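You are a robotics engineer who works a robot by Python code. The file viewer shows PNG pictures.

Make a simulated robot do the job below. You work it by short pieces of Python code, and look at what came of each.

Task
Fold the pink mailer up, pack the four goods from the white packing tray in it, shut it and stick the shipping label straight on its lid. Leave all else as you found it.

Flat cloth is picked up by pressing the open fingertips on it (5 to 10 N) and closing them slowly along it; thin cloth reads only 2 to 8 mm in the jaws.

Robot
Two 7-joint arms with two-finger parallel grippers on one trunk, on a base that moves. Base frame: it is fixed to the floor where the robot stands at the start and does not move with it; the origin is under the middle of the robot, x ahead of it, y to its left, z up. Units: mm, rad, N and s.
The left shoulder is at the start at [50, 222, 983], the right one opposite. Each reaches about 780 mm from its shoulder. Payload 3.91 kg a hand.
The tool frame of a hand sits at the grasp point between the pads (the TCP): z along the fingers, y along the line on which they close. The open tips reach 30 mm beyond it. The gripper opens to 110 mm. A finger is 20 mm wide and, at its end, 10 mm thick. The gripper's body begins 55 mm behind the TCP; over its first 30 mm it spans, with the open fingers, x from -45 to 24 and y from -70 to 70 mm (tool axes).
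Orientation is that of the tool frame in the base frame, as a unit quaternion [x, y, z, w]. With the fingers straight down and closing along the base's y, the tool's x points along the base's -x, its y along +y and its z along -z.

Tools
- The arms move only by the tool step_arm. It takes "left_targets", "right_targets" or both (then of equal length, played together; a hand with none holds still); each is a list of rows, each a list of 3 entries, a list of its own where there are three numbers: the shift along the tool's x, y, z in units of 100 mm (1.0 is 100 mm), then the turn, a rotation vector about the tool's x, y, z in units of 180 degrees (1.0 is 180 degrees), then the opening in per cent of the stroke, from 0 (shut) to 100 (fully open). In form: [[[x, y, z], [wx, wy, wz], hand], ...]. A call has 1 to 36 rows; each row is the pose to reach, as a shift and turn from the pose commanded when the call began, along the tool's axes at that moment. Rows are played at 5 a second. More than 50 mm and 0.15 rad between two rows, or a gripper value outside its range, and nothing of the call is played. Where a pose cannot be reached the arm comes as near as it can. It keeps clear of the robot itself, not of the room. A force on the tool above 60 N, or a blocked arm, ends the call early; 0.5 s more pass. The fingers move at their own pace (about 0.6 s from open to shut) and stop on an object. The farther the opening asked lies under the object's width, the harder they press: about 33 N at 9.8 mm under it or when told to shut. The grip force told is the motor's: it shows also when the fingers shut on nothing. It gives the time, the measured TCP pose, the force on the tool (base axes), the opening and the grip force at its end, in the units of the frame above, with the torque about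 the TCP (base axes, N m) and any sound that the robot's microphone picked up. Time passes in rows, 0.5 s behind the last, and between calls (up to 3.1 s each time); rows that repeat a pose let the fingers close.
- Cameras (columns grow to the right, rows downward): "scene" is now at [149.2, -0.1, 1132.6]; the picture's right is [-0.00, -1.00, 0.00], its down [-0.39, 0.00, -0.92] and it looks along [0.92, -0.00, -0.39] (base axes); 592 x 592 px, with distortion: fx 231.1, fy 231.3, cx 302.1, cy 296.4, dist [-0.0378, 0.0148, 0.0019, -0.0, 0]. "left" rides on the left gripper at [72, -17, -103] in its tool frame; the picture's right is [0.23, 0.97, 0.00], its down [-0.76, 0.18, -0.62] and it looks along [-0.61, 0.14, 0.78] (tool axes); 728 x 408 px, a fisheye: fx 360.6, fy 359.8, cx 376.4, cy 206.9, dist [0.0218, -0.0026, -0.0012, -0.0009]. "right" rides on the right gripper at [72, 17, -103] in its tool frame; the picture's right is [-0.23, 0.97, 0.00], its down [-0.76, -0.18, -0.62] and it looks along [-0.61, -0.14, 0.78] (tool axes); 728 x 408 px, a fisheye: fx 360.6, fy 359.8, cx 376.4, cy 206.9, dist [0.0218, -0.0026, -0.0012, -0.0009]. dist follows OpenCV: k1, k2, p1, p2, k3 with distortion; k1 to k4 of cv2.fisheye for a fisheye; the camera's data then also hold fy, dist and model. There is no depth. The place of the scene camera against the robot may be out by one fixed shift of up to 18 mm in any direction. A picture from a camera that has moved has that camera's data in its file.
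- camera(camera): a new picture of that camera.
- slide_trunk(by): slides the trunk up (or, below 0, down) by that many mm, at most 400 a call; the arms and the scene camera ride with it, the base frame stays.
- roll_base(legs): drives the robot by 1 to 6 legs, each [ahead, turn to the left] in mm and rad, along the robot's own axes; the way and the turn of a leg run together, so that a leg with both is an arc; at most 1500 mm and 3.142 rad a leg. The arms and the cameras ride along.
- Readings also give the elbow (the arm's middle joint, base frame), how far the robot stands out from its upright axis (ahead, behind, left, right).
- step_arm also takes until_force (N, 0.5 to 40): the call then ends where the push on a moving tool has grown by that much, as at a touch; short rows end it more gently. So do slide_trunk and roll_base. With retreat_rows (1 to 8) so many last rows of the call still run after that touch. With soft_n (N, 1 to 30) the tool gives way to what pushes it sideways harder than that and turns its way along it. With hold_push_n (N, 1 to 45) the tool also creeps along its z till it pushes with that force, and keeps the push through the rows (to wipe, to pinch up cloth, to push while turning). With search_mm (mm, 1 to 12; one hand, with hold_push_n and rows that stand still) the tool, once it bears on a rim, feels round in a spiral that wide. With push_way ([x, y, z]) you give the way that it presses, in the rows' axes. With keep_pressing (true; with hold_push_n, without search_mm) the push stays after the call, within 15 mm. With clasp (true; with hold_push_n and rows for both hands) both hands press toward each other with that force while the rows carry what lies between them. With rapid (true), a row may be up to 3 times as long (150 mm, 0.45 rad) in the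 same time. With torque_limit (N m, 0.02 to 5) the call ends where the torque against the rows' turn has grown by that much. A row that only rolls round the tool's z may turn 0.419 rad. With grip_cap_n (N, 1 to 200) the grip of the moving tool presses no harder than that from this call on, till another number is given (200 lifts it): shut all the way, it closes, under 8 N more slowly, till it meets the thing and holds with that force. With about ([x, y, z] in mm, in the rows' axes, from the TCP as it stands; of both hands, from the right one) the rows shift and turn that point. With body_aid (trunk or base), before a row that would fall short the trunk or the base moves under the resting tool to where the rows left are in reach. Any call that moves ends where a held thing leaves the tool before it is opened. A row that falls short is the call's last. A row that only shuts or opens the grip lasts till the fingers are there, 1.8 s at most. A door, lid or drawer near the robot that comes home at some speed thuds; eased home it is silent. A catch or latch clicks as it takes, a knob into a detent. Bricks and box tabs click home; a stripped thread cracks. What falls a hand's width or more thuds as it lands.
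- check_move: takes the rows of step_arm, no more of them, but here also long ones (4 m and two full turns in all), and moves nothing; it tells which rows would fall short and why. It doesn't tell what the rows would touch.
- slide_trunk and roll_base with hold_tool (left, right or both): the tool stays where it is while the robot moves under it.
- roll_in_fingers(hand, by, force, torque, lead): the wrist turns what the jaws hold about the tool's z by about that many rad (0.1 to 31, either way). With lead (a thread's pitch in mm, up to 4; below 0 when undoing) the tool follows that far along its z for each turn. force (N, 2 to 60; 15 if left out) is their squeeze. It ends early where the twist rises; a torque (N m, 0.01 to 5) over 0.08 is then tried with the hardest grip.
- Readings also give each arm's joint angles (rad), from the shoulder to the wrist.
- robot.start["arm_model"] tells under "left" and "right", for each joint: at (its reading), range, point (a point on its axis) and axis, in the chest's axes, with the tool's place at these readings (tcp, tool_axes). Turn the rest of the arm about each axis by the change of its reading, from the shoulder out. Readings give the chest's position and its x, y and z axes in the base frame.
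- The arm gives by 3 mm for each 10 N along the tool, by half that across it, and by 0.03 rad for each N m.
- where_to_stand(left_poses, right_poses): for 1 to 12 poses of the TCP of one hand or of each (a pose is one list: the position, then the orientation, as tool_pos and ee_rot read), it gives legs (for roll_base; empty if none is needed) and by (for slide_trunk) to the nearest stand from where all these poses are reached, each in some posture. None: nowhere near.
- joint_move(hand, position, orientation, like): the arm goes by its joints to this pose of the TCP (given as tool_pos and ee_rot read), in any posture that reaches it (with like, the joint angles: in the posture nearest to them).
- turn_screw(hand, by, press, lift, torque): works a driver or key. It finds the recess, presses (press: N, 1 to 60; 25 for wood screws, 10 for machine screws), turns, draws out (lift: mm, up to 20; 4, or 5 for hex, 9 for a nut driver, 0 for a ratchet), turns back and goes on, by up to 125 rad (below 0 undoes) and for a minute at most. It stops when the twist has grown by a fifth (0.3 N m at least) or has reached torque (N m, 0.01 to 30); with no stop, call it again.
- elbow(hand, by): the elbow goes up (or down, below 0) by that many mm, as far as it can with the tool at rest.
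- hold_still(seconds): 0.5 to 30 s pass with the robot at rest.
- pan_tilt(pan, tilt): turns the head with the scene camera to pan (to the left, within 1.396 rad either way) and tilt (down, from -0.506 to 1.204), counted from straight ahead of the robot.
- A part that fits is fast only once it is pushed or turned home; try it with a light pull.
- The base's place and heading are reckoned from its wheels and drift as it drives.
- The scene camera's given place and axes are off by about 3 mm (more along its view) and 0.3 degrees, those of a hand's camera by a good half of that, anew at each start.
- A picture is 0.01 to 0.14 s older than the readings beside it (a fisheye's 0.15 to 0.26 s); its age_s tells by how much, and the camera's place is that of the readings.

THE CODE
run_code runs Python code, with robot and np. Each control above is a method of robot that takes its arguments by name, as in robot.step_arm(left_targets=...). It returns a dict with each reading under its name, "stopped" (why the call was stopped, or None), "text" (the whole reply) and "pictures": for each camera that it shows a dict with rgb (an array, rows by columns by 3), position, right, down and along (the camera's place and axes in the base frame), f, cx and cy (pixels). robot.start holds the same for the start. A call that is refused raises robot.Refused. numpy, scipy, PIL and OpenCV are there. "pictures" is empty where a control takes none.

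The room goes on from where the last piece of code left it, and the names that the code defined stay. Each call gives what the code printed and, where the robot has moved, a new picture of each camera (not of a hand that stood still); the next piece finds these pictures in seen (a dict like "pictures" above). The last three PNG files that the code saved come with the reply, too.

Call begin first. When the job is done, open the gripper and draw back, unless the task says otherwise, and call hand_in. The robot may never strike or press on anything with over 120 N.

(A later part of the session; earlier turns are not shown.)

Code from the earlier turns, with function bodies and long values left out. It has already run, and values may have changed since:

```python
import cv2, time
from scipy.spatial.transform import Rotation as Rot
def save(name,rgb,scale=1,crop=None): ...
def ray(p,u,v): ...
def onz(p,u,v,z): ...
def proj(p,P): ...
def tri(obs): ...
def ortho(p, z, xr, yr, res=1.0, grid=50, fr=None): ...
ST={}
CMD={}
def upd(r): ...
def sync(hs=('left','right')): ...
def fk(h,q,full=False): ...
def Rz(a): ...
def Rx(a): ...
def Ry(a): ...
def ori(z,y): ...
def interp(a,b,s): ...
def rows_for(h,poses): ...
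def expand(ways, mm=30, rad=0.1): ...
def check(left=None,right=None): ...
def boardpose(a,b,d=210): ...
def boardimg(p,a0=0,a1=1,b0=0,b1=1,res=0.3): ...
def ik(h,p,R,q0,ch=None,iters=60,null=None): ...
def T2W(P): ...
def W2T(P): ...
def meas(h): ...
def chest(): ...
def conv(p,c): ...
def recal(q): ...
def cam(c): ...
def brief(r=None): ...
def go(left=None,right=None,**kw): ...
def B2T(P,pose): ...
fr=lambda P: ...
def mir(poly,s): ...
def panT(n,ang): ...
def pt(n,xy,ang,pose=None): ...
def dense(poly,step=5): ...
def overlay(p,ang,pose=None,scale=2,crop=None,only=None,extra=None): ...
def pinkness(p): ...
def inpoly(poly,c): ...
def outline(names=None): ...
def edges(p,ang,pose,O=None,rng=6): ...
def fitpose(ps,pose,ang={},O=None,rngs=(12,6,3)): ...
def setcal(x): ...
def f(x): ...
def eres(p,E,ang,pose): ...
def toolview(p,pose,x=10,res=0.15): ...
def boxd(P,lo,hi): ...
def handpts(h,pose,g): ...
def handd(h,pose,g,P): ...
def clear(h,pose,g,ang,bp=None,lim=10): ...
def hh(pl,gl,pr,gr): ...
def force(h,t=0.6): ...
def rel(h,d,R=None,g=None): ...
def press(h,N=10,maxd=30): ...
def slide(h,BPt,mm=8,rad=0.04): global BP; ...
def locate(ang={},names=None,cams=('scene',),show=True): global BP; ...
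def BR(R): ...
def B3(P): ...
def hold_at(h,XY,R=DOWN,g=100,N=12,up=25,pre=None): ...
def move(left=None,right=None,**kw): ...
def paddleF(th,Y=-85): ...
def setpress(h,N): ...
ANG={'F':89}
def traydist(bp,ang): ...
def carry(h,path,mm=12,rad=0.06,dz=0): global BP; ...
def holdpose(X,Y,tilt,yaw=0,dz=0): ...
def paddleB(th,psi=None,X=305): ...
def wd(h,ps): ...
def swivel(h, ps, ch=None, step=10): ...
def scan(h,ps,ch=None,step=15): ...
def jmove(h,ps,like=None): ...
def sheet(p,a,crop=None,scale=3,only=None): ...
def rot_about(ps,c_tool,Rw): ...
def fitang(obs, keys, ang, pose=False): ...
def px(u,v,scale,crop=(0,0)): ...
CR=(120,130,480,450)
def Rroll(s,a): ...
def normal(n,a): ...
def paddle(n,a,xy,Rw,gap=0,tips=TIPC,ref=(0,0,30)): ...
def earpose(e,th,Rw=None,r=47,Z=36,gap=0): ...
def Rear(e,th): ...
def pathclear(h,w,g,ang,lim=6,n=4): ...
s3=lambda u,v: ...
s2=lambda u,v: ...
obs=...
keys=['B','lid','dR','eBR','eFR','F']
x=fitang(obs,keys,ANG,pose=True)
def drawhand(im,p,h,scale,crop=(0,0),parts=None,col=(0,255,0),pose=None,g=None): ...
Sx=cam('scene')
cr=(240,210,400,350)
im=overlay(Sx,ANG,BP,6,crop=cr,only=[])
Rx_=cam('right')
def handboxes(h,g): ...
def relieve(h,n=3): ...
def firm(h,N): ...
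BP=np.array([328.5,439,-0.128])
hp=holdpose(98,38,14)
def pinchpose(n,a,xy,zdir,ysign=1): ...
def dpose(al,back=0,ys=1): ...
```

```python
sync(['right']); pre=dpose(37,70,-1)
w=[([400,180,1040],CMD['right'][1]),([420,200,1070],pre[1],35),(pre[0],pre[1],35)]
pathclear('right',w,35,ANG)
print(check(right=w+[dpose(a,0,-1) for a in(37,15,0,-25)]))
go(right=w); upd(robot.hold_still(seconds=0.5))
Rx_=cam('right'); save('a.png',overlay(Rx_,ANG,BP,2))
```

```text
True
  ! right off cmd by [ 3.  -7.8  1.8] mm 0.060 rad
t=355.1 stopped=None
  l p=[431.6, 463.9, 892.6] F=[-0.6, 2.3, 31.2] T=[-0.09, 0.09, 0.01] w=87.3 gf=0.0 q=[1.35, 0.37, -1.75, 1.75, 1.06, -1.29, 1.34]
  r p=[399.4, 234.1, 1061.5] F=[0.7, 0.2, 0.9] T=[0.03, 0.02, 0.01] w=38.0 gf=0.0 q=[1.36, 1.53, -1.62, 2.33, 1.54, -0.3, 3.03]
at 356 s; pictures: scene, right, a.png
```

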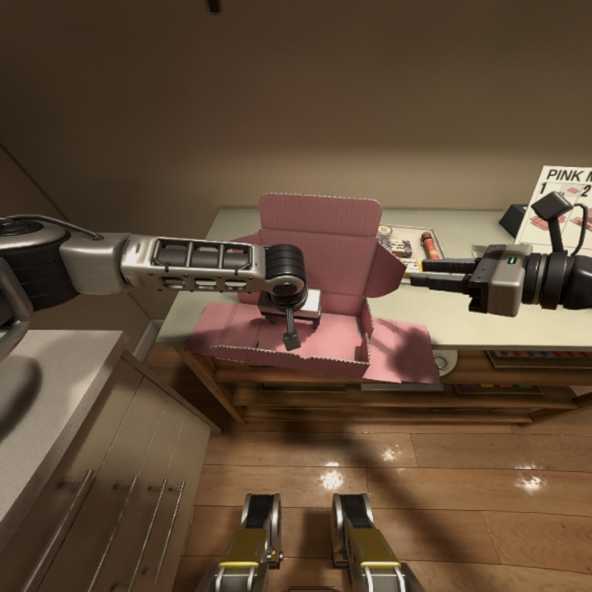

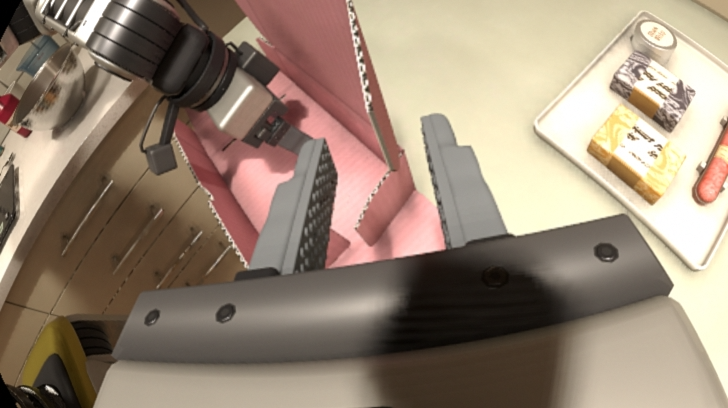

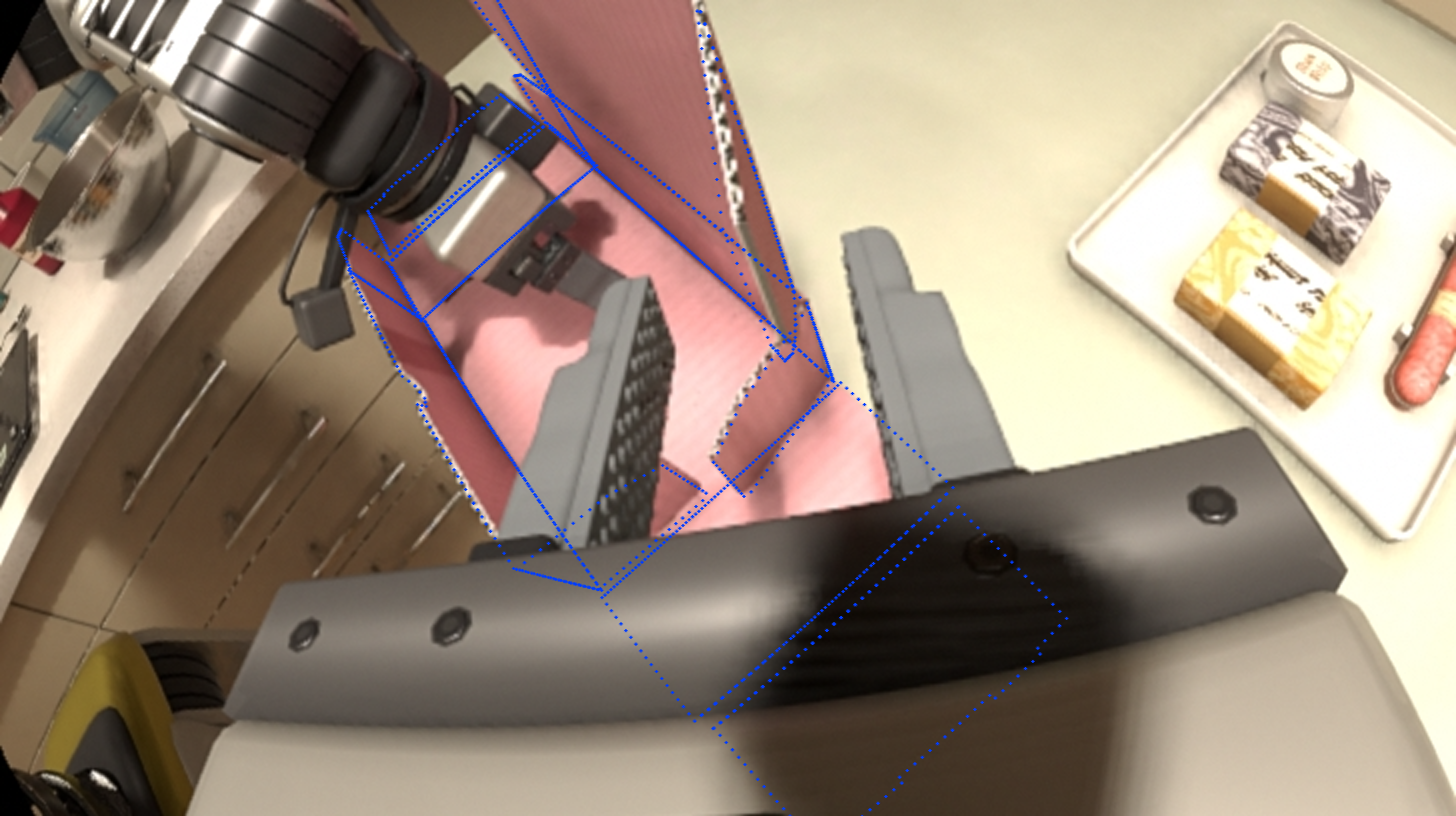

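```python
print(ST['chest position'],ST['trunk travel left (down, up)'],W2T(ST['right_elbow']))
for al in(37,5,-25):
    print(al); scan('right',dpose(al,0,-1),step=15)
```

```text
[76.9, 418.2, 1208.6] [-428.0, 55.0] [  88.434  -90.802 1203.3  ]
37
    [ 0.14  0.08  0.13  2.24  0.83 -1.53  2.63] m0.27 [114. 179. 918.]
    [ 0.19 -0.15  0.25  2.24  0.72 -1.69  2.46] m0.25 [124. 244. 923.]
    [ 0.13  0.31  0.01  2.24  0.92 -1.34  2.78] m0.22 [108. 114. 930.]
    [ 0.26 -0.37  0.39  2.24  0.57 -1.84  2.26] m0.03 [140. 306. 943.]
    [ 0.14  0.54 -0.12  2.24  0.98 -1.15  2.93] m0.07 [109.  53. 958.]
    [ 0.65  1.16 -0.9   2.24  0.93 -0.55 -2.81] m0.20 [ 145.  -62. 1111.]
    [ 1.27  1.24 -1.61  2.24  0.71 -0.37 -2.44] m0.27 [ 165.  -69. 1174.]
    [ 1.87  1.15 -2.29  2.24  0.14 -0.27 -1.73] m0.27 [ 188.  -60. 1236.]
    [-0.98  2.17  0.48  2.24 -0.55 -0.32 -0.9 ] m0.17 [ 211.  -33. 1293.]
    [-0.85  2.39  0.26  2.24 -0.87 -0.48 -0.44] m0.17 [ 233.    8. 1340.]
    [ 0.14  0.08  0.13  2.24 -2.31  1.53 -0.51] m0.27 [114. 179. 918.]
    [ 0.19 -0.15  0.25  2.24 -2.43  1.69 -0.68] m0.25 [124. 244. 923.]
    [ 0.13  0.31  0.01  2.24 -2.22  1.34 -0.36] m0.27 [108. 114. 930.]
    [ 0.26 -0.37  0.39  2.24 -2.57  1.84 -0.88] m0.03 [140. 306. 943.]
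    [ 0.14  0.54 -0.12  2.24 -2.16  1.15 -0.21] m0.27 [109.  53. 958.]
    [ 0.2   0.77 -0.27  2.24 -2.13  0.95 -0.06] m0.27 [116.   2. 999.]
    [ 0.33  0.99 -0.5   2.24 -2.14  0.75  0.11] m0.27 [ 128.  -38. 1052.]
    [ 0.65  1.16 -0.9   2.24 -2.21  0.55  0.33] m0.27 [ 145.  -62. 1111.]
    [ 1.27  1.24 -1.61  2.24 -2.44  0.37  0.7 ] m0.27 [ 165.  -69. 1174.]
    [-0.98  2.17  0.48  2.24  2.59  0.32  2.24] m0.17 [ 211.  -33. 1293.]
    [-0.85  2.39  0.26  2.24  2.27  0.48  2.7 ] m0.17 [ 233.    8. 1340.]
5
    [ 0.42  0.2   0.16  1.79  1.3  -1.8   2.24] m0.21 [188. 142. 951.]
    [ 0.46  0.01  0.32  1.79  1.12 -1.99  2.17] m0.02 [201. 197. 951.]
    [ 0.4   0.4  -0.    1.79  1.47 -1.59  2.28] m0.41 [178.  89. 965.]
    [ 0.42  0.6  -0.18  1.79  1.63 -1.39  2.29] m0.62 [172.  40. 992.]
    [ 0.49  0.8  -0.4   1.79  1.8  -1.18  2.25] m0.73 [ 172.   -2. 1030.]
    [ 0.66  0.97 -0.69  1.79  2.   -0.99  2.18] m0.73 [ 177.  -32. 1077.]
    [ 0.97  1.09 -1.13  1.79  2.24 -0.81  2.04] m0.62 [ 186.  -50. 1129.]
    [ 1.42  1.13 -1.7   1.79  2.57 -0.67  1.81] m0.29 [ 199.  -54. 1184.]
    [-1.09  2.24  0.55  1.79 -2.82 -0.62  1.12] m0.04 [ 234.  -19. 1284.]
    [-0.97  2.43  0.3   1.79 -2.43 -0.72  0.83] m0.14 [ 253.   17. 1323.]
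    [ 2.04 -0.25  2.56  1.79 -1.41 -1.67  0.48] m0.01 [ 317.  271. 1325.]
    [ 0.42  0.2   0.16  1.79 -1.84  1.8  -0.9 ] m0.21 [188. 142. 951.]
    [ 0.46  0.01  0.32  1.79 -2.02  1.99 -0.98] m0.02 [201. 197. 951.]
    [ 0.4   0.4  -0.    1.79 -1.67  1.59 -0.86] m0.41 [178.  89. 965.]
    [ 0.42  0.6  -0.18  1.79 -1.51  1.39 -0.86] m0.62 [172.  40. 992.]
    [ 0.49  0.8  -0.4   1.79 -1.34  1.18 -0.89] m0.73 [ 172.   -2. 1030.]
    [ 0.66  0.97 -0.69  1.79 -1.15  0.99 -0.96] m0.73 [ 177.  -32. 1077.]
    [ 0.97  1.09 -1.13  1.79 -0.9   0.81 -1.1 ] m0.73 [ 186.  -50. 1129.]
    [ 1.42  1.13 -1.7   1.79 -0.57  0.67 -1.33] m0.73 [ 199.  -54. 1184.]
    [ 1.82  1.05 -2.22  1.79 -0.14  0.6  -1.66] m0.34 [ 215.  -43. 1237.]
    [-1.09  2.24  0.55  1.79  0.32  0.62 -2.02] m0.07 [ 234.  -19. 1284.]
    [-0.97  2.43  0.3   1.79  0.71  0.72 -2.31] m0.14 [ 253.   17. 1323.]
    [ 2.04 -0.25  2.56  1.79  1.73  1.67 -2.67] m0.01 [ 317.  271. 1325.]
-25
    [ 0.75  0.35 -0.17  1.23  1.63 -1.97  1.86] m0.04 [ 259.  108. 1018.]
    [ 0.8   0.49 -0.41  1.23  1.83 -1.81  1.83] m0.19 [ 257.   73. 1037.]
    [ 0.89  0.62 -0.67  1.23  2.04 -1.67  1.78] m0.34 [ 257.   44. 1065.]
    [ 1.03  0.72 -0.97  1.23  2.25 -1.54  1.69] m0.46 [ 260.   23. 1098.]
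    [ 1.21  0.78 -1.31  1.23  2.47 -1.43  1.59] m0.40 [ 266.   11. 1136.]
    [ 1.42  0.79 -1.68  1.23  2.7  -1.35  1.45] m0.16 [ 274.    9. 1174.]
    [ 1.85 -0.16  2.53  1.23 -1.73 -1.89  0.52] m0.03 [ 338.  244. 1276.]
    [ 0.75  0.35 -0.17  1.23 -1.51  1.97 -1.28] m0.04 [ 259.  108. 1018.]
    [ 0.8   0.49 -0.41  1.23 -1.31  1.81 -1.31] m0.19 [ 257.   73. 1037.]
    [ 0.89  0.62 -0.67  1.23 -1.11  1.67 -1.37] m0.34 [ 257.   44. 1065.]
    [ 1.03  0.72 -0.97  1.23 -0.9   1.54 -1.45] m0.46 [ 260.   23. 1098.]
    [ 1.21  0.78 -1.31  1.23 -0.67  1.43 -1.56] m0.57 [ 266.   11. 1136.]
    [ 1.42  0.79 -1.68  1.23 -0.44  1.35 -1.69] m0.65 [ 274.    9. 1174.]
    [ 1.62  0.75 -2.03  1.23 -0.19  1.31 -1.84] m0.53 [ 283.   17. 1212.]
    [ 1.78  0.67 -2.35  1.23  0.06  1.3  -2.  ] m0.21 [ 294.   35. 1246.]
    [ 1.85 -0.16  2.53  1.23  1.41  1.89 -2.62] m0.03 [ 338.  244. 1276.]
at 356 s; pictures: none, as the robot has not moved
```

```python
sync(['right']); p,R=CMD['right']
pb=p+[10,-30,15]
w=[(pb,R*Rz(-0.3)),(pb,R*Rz(-1.6)),(pb,R*Rz(-2.9)),dpose(37,70,1)]
pathclear('right',w,35,ANG)
go(right=w); upd(robot.hold_still(seconds=0.5)); sync(['right'])
print(check(right=[dpose(a,0,1) for a in(37,15,0,-25)]))
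Rx_=cam('right'); save('a.png',overlay(Rx_,ANG,BP,2,only=['dR','lid','tuck']))
```

```text
! right off cmd by [-2.5 10.1 -1.8] mm 0.062 rad
t=363.5 stopped=None
  l p=[431.6, 463.9, 892.6] F=[-0.0, 1.7, 31.9] T=[-0.02, 0.1, 0.04] w=87.3 gf=0.0 q=[1.41, 0.38, -1.76, 1.78, 1.12, -1.3, 1.35]
  r p=[394.0, 252.0, 1057.9] F=[-0.5, 0.4, -0.2] T=[0.01, -0.01, -0.01] w=38.0 gf=0.0 q=[0.2, 1.34, -0.3, 2.46, 1.06, -0.65, 0.36]
True
at 364 s; pictures: scene, right, a.png
```

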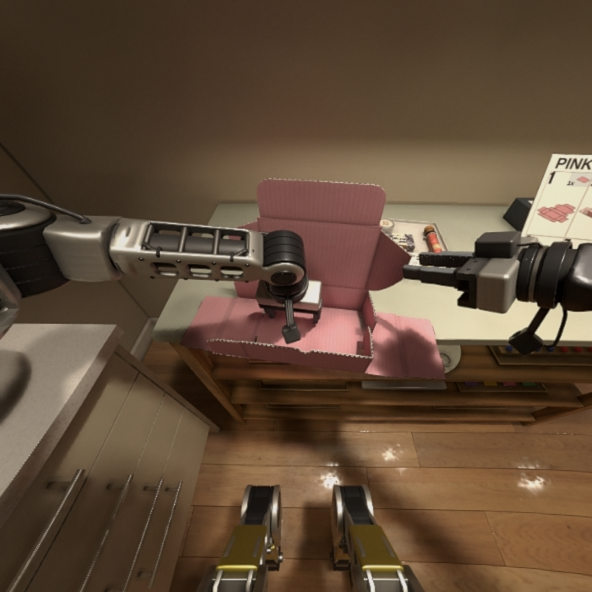

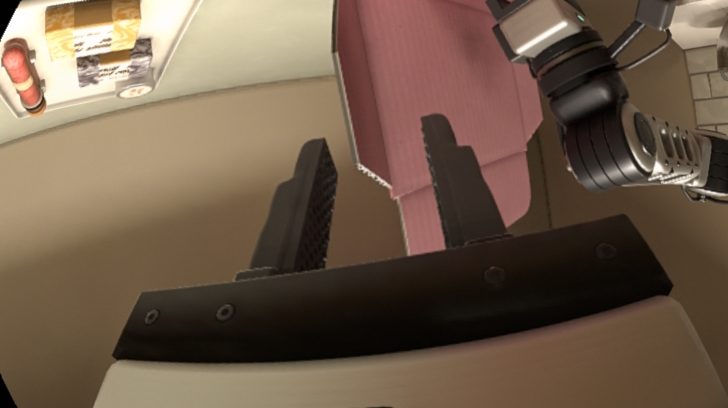

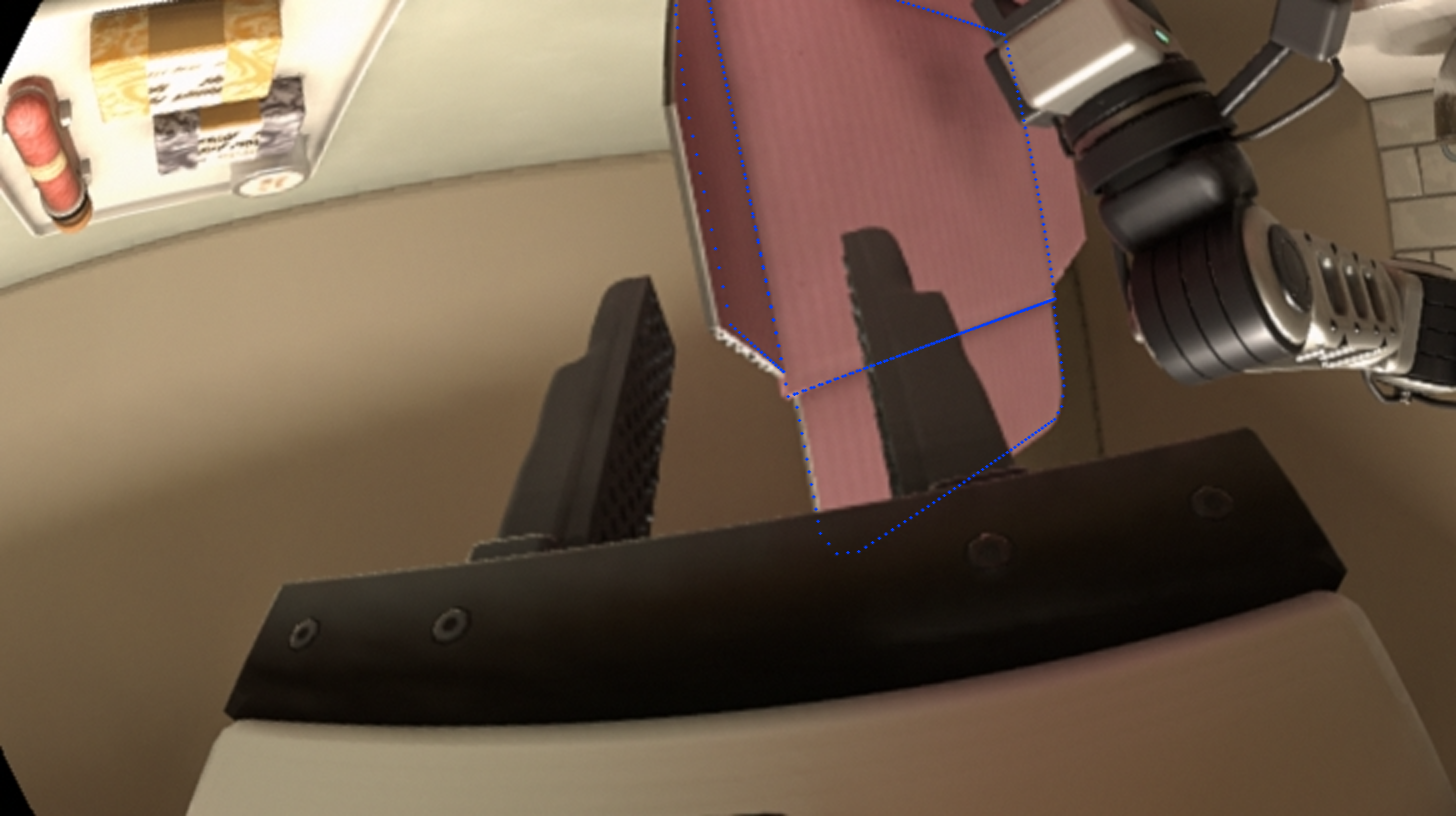

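```python
go(right=[dpose(35,65,1),dpose(35,0,1)],mm=12,quiet=True)
go(right=[dpose(35,0,1)+(4,)]*3)
for al in (20,5,-8,-20):
    r=go(right=[dpose(al+7,0,1),dpose(al,0,1)],mm=5,rad=0.06,quiet=True,until_force=8); F=force('right',1.0); print(al,F,W2T(ST['right_wrist_torque']),ST['right_grip_width'])
    if r['stopped'] or abs(ST['right_wrist_torque'][2])>0.45: break
save('a.png',overlay(cam('right'),dict(ANG,dR=al),BP,2,only=['dR','lid','tuck'])); save('b.png',overlay(cam('scene'),dict(ANG,dR=al),BP,3,crop=CR))
```

```text
t=366.9 stopped=None
  l p=[431.6, 463.9, 892.6] F=[0.2, 1.9, 31.1] T=[0.02, 0.07, 0.0] w=87.3 gf=0.1 q=[1.41, 0.38, -1.76, 1.78, 1.12, -1.3, 1.35]
  r p=[440.7, 284.2, 1026.1] F=[-0.1, -0.0, -0.2] T=[-0.01, 0.01, 0.0] w=4.4 gf=0.1 q=[0.41, 1.03, -0.52, 2.24, 1.11, -0.76, 0.08]
20 [ 0.071 -0.903  0.7  ] [ 0.015 -0.028 -0.01 ] 4.7
5 [-0.238 -0.351 -1.   ] [ 0.    0.   -0.07] 4.8
-8 [-0.042 -0.313  0.2  ] [-0.01  -0.002 -0.05 ] 4.8
-20 [0.552 0.309 0.8  ] [ 0.015 -0.028 -0.09 ] 4.9
at 377 s; pictures: scene, right, a.png, b.png
```

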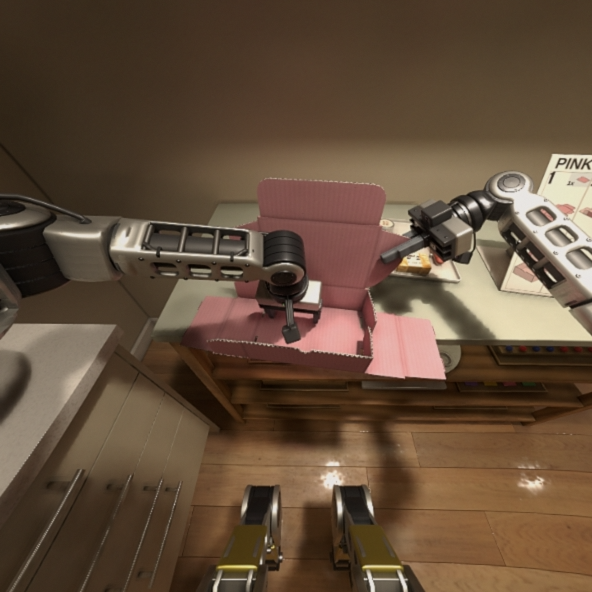

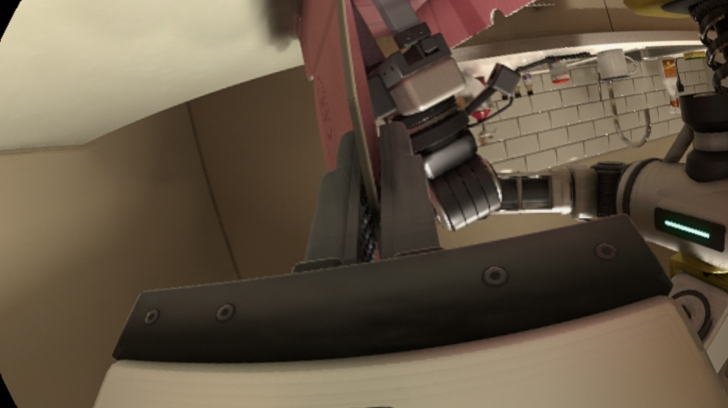

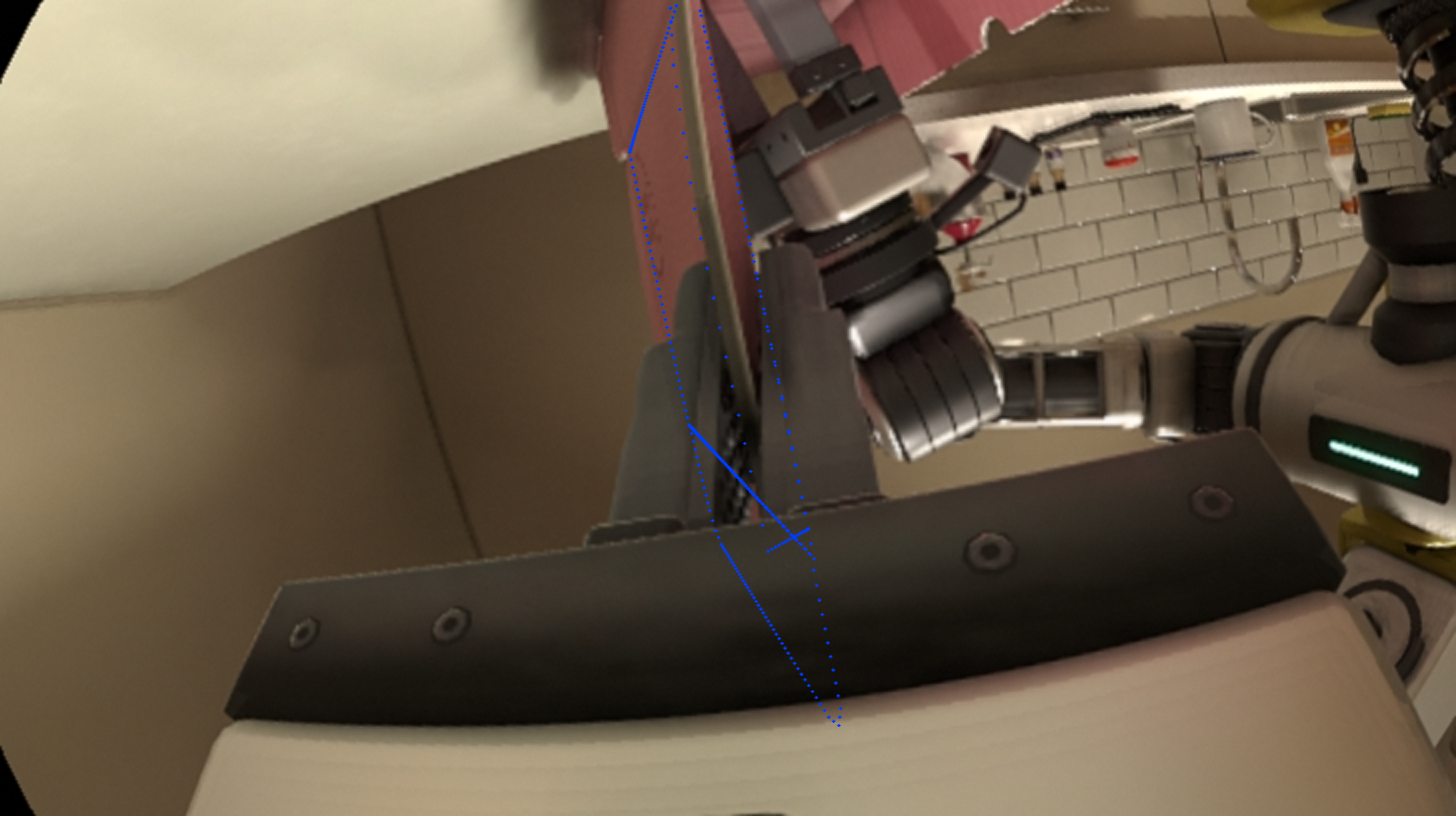

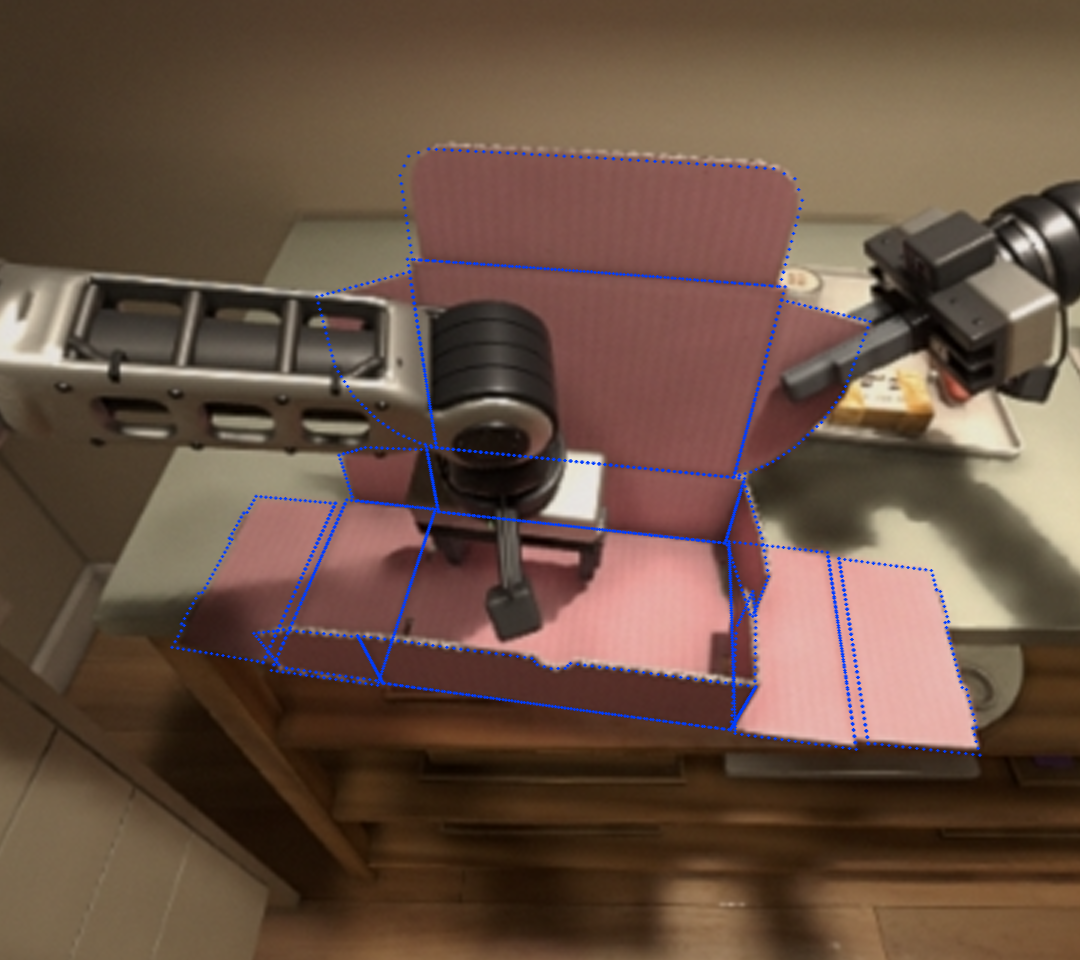

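```python
r=go(right=[dpose(-27,0,1),dpose(-34,0,1)],mm=5,rad=0.06,quiet=True,until_force=8); F=force('right',1.5); print(F,W2T(ST['right_wrist_torque']),ST['right_grip_width'])
go(right=[dpose(-20,0,1),dpose(-8,0,1)+(35,),dpose(-3,0,1),dpose(0,75,1)],mm=10,rad=0.08,quiet=True); upd(robot.hold_still(seconds=1))
save('a.png',overlay(cam('right'),dict(ANG,dR=0),BP,2,only=['dR','lid','tuck'])); save('b.png',overlay(cam('scene'),dict(ANG,dR=0),BP,3,crop=CR))
```

```text
[-0.038  0.196  1.5  ] [ 0.022 -0.006 -0.09 ] 5.2
at 385 s; pictures: scene, right, a.png, b.png
```

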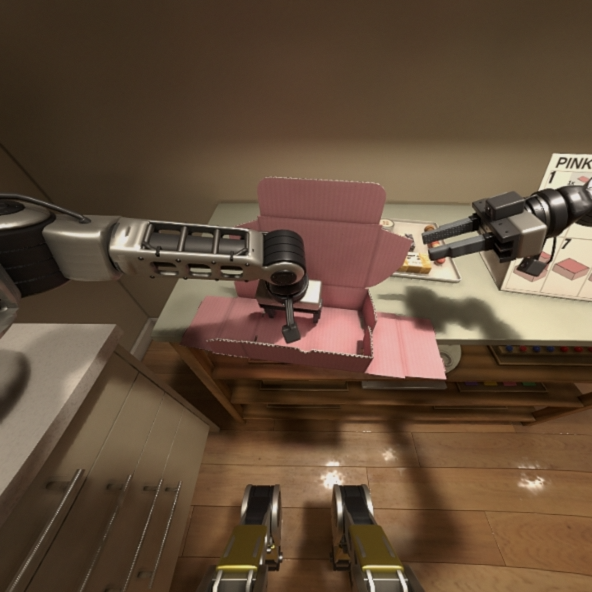

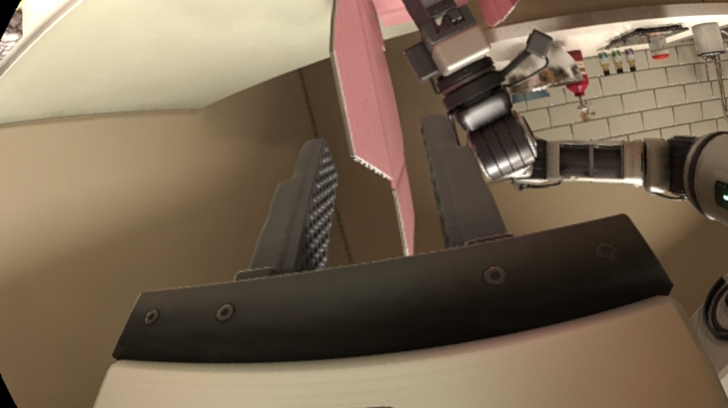

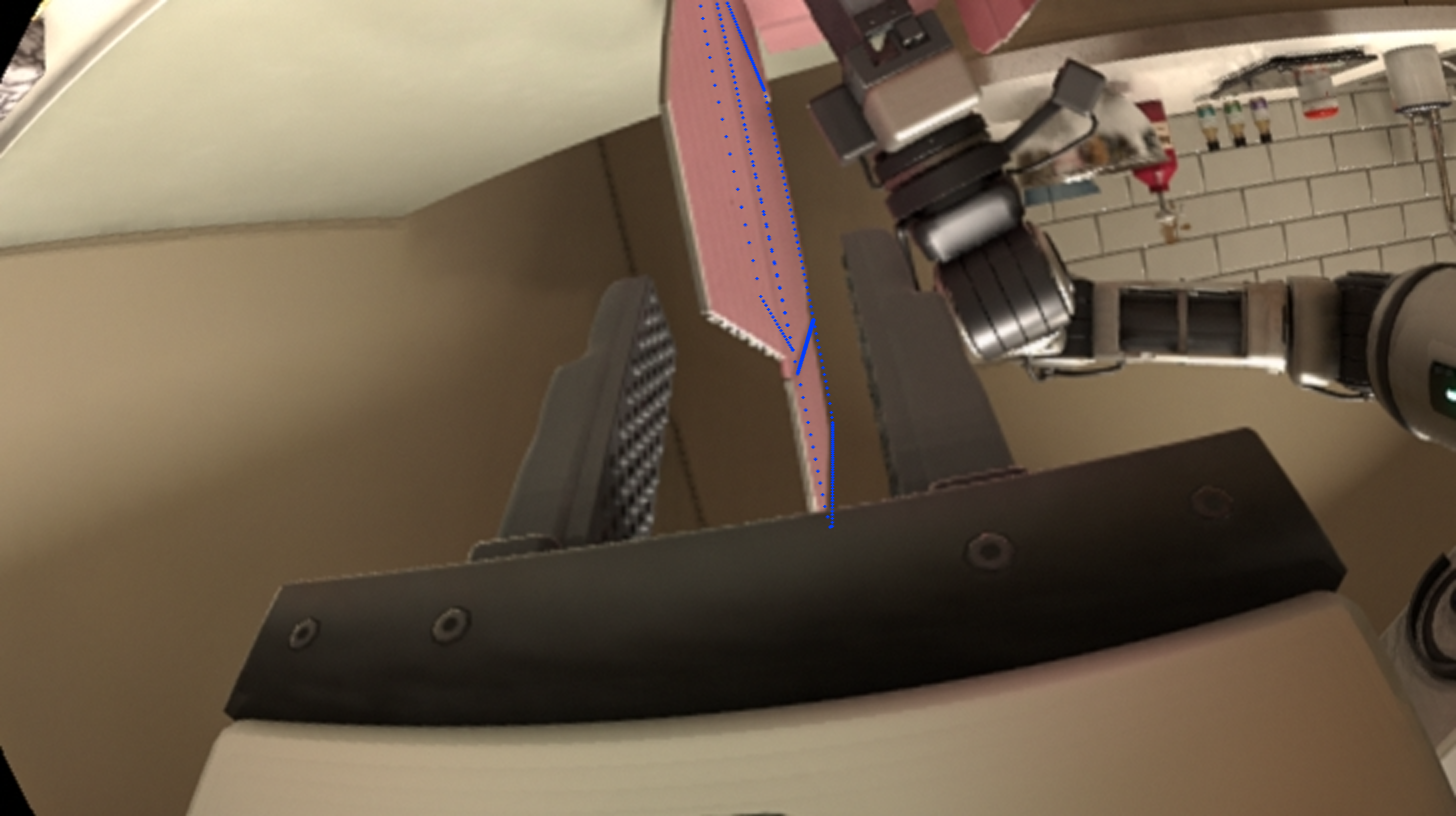

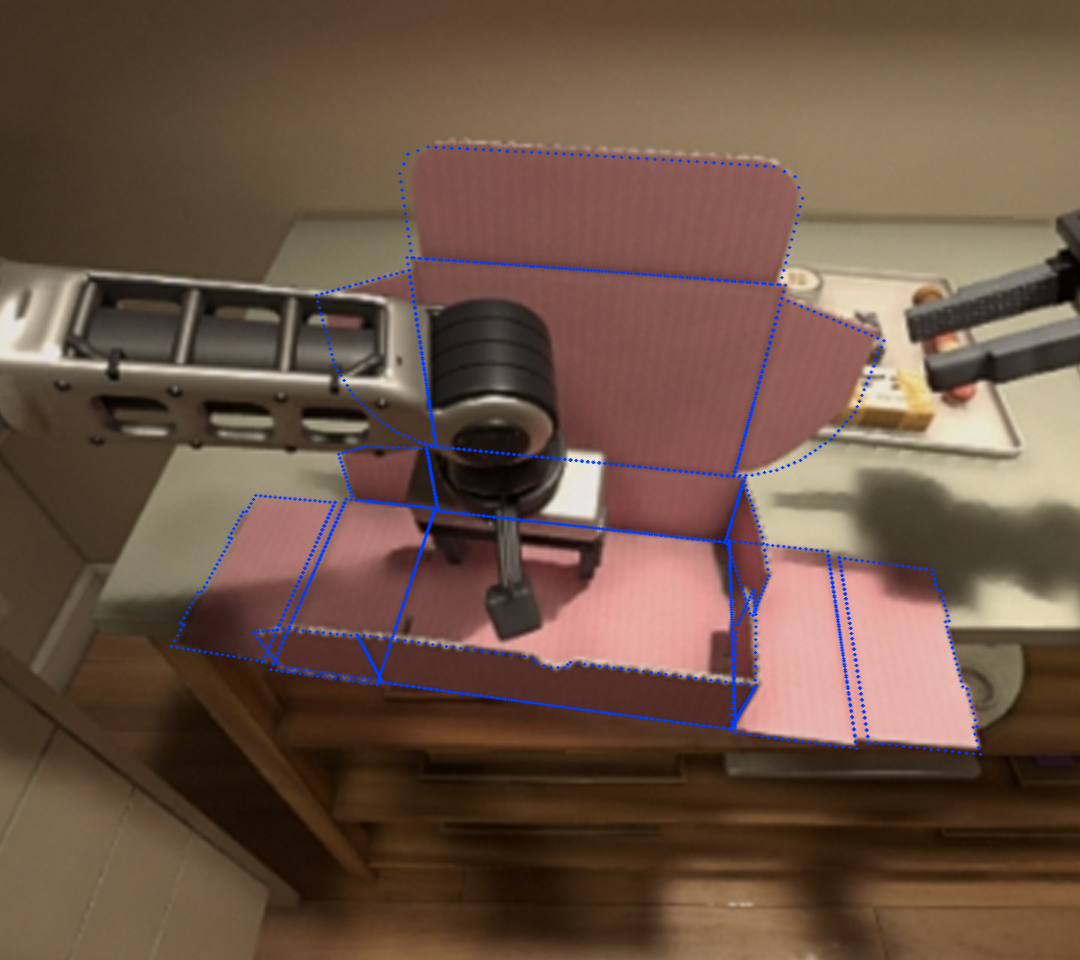

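```python
ANG.update(dR=-7,B=89,lid=-2)
import io,contextlib
def quietly(f,*a,**k):
    with contextlib.redirect_stdout(io.StringIO()): return f(*a,**k)
def rehold(h,X,Y,g,tilt=14,N=35,lift=8):
    go(**{h:[(meas(h)[0]+[0,0,lift-2],CMD[h][1])]},mm=5,quiet=True); sync([h])
    hp=holdpose(X,Y,tilt); print(clear(h,hp,g,ANG,lim=20),hp[0])
    go(**{h:[(hp[0]+[0,0,lift],hp[1],g)]},mm=8,quiet=True); sync([h]); firm(h,N)
rehold('left',100,58,72)
sync(['right']); e='eBR'
p0=earpose(e,55,Rear(e,70))
w=[(B3([90,-260,170]),Rroll(-1,50),0),(p0[0]+[0,-25,25],p0[1],0),p0]
pathclear('right',w,0,ANG)
go(right=w,mm=20,quiet=True); sync(['right'])
go(right=[earpose(e,t,Rear(e,t)) for t in (70,80,90,100,110,118,124)],mm=5,quiet=True,until_force=7); print(force('right',1.5))
Ra=cam('right')
go(right=[earpose(e,t,Rear(e,max(t,70))) for t in (110,95,80,60)],mm=6,quiet=True)
go(right=[(B3([70,-230,120]),Rroll(-1,35))],quiet=True); upd(robot.hold_still(seconds=0.5))
save('a.png',overlay(Ra,dict(ANG,eBR=124),BP,2,only=['B','eBR','eFR','base','oR'])); save('b.png',overlay(cam('right'),dict(ANG,eBR=88),BP,2))
save('c.png',overlay(cam('scene'),dict(ANG,eBR=88),BP,3,crop=CR))
```

```text
['base/tip-:2', 'lid/bump:18', 'oL/tip+:8', 'table:3'] [435.586 483.696 893.544]
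relieved left [-1.765  2.309 33.9  ] [0.158 0.081 0.03 ]
[ 0.071 -0.903  0.1  ]
at 414 s; pictures: scene, right, left, a.png, b.png, c.png
```

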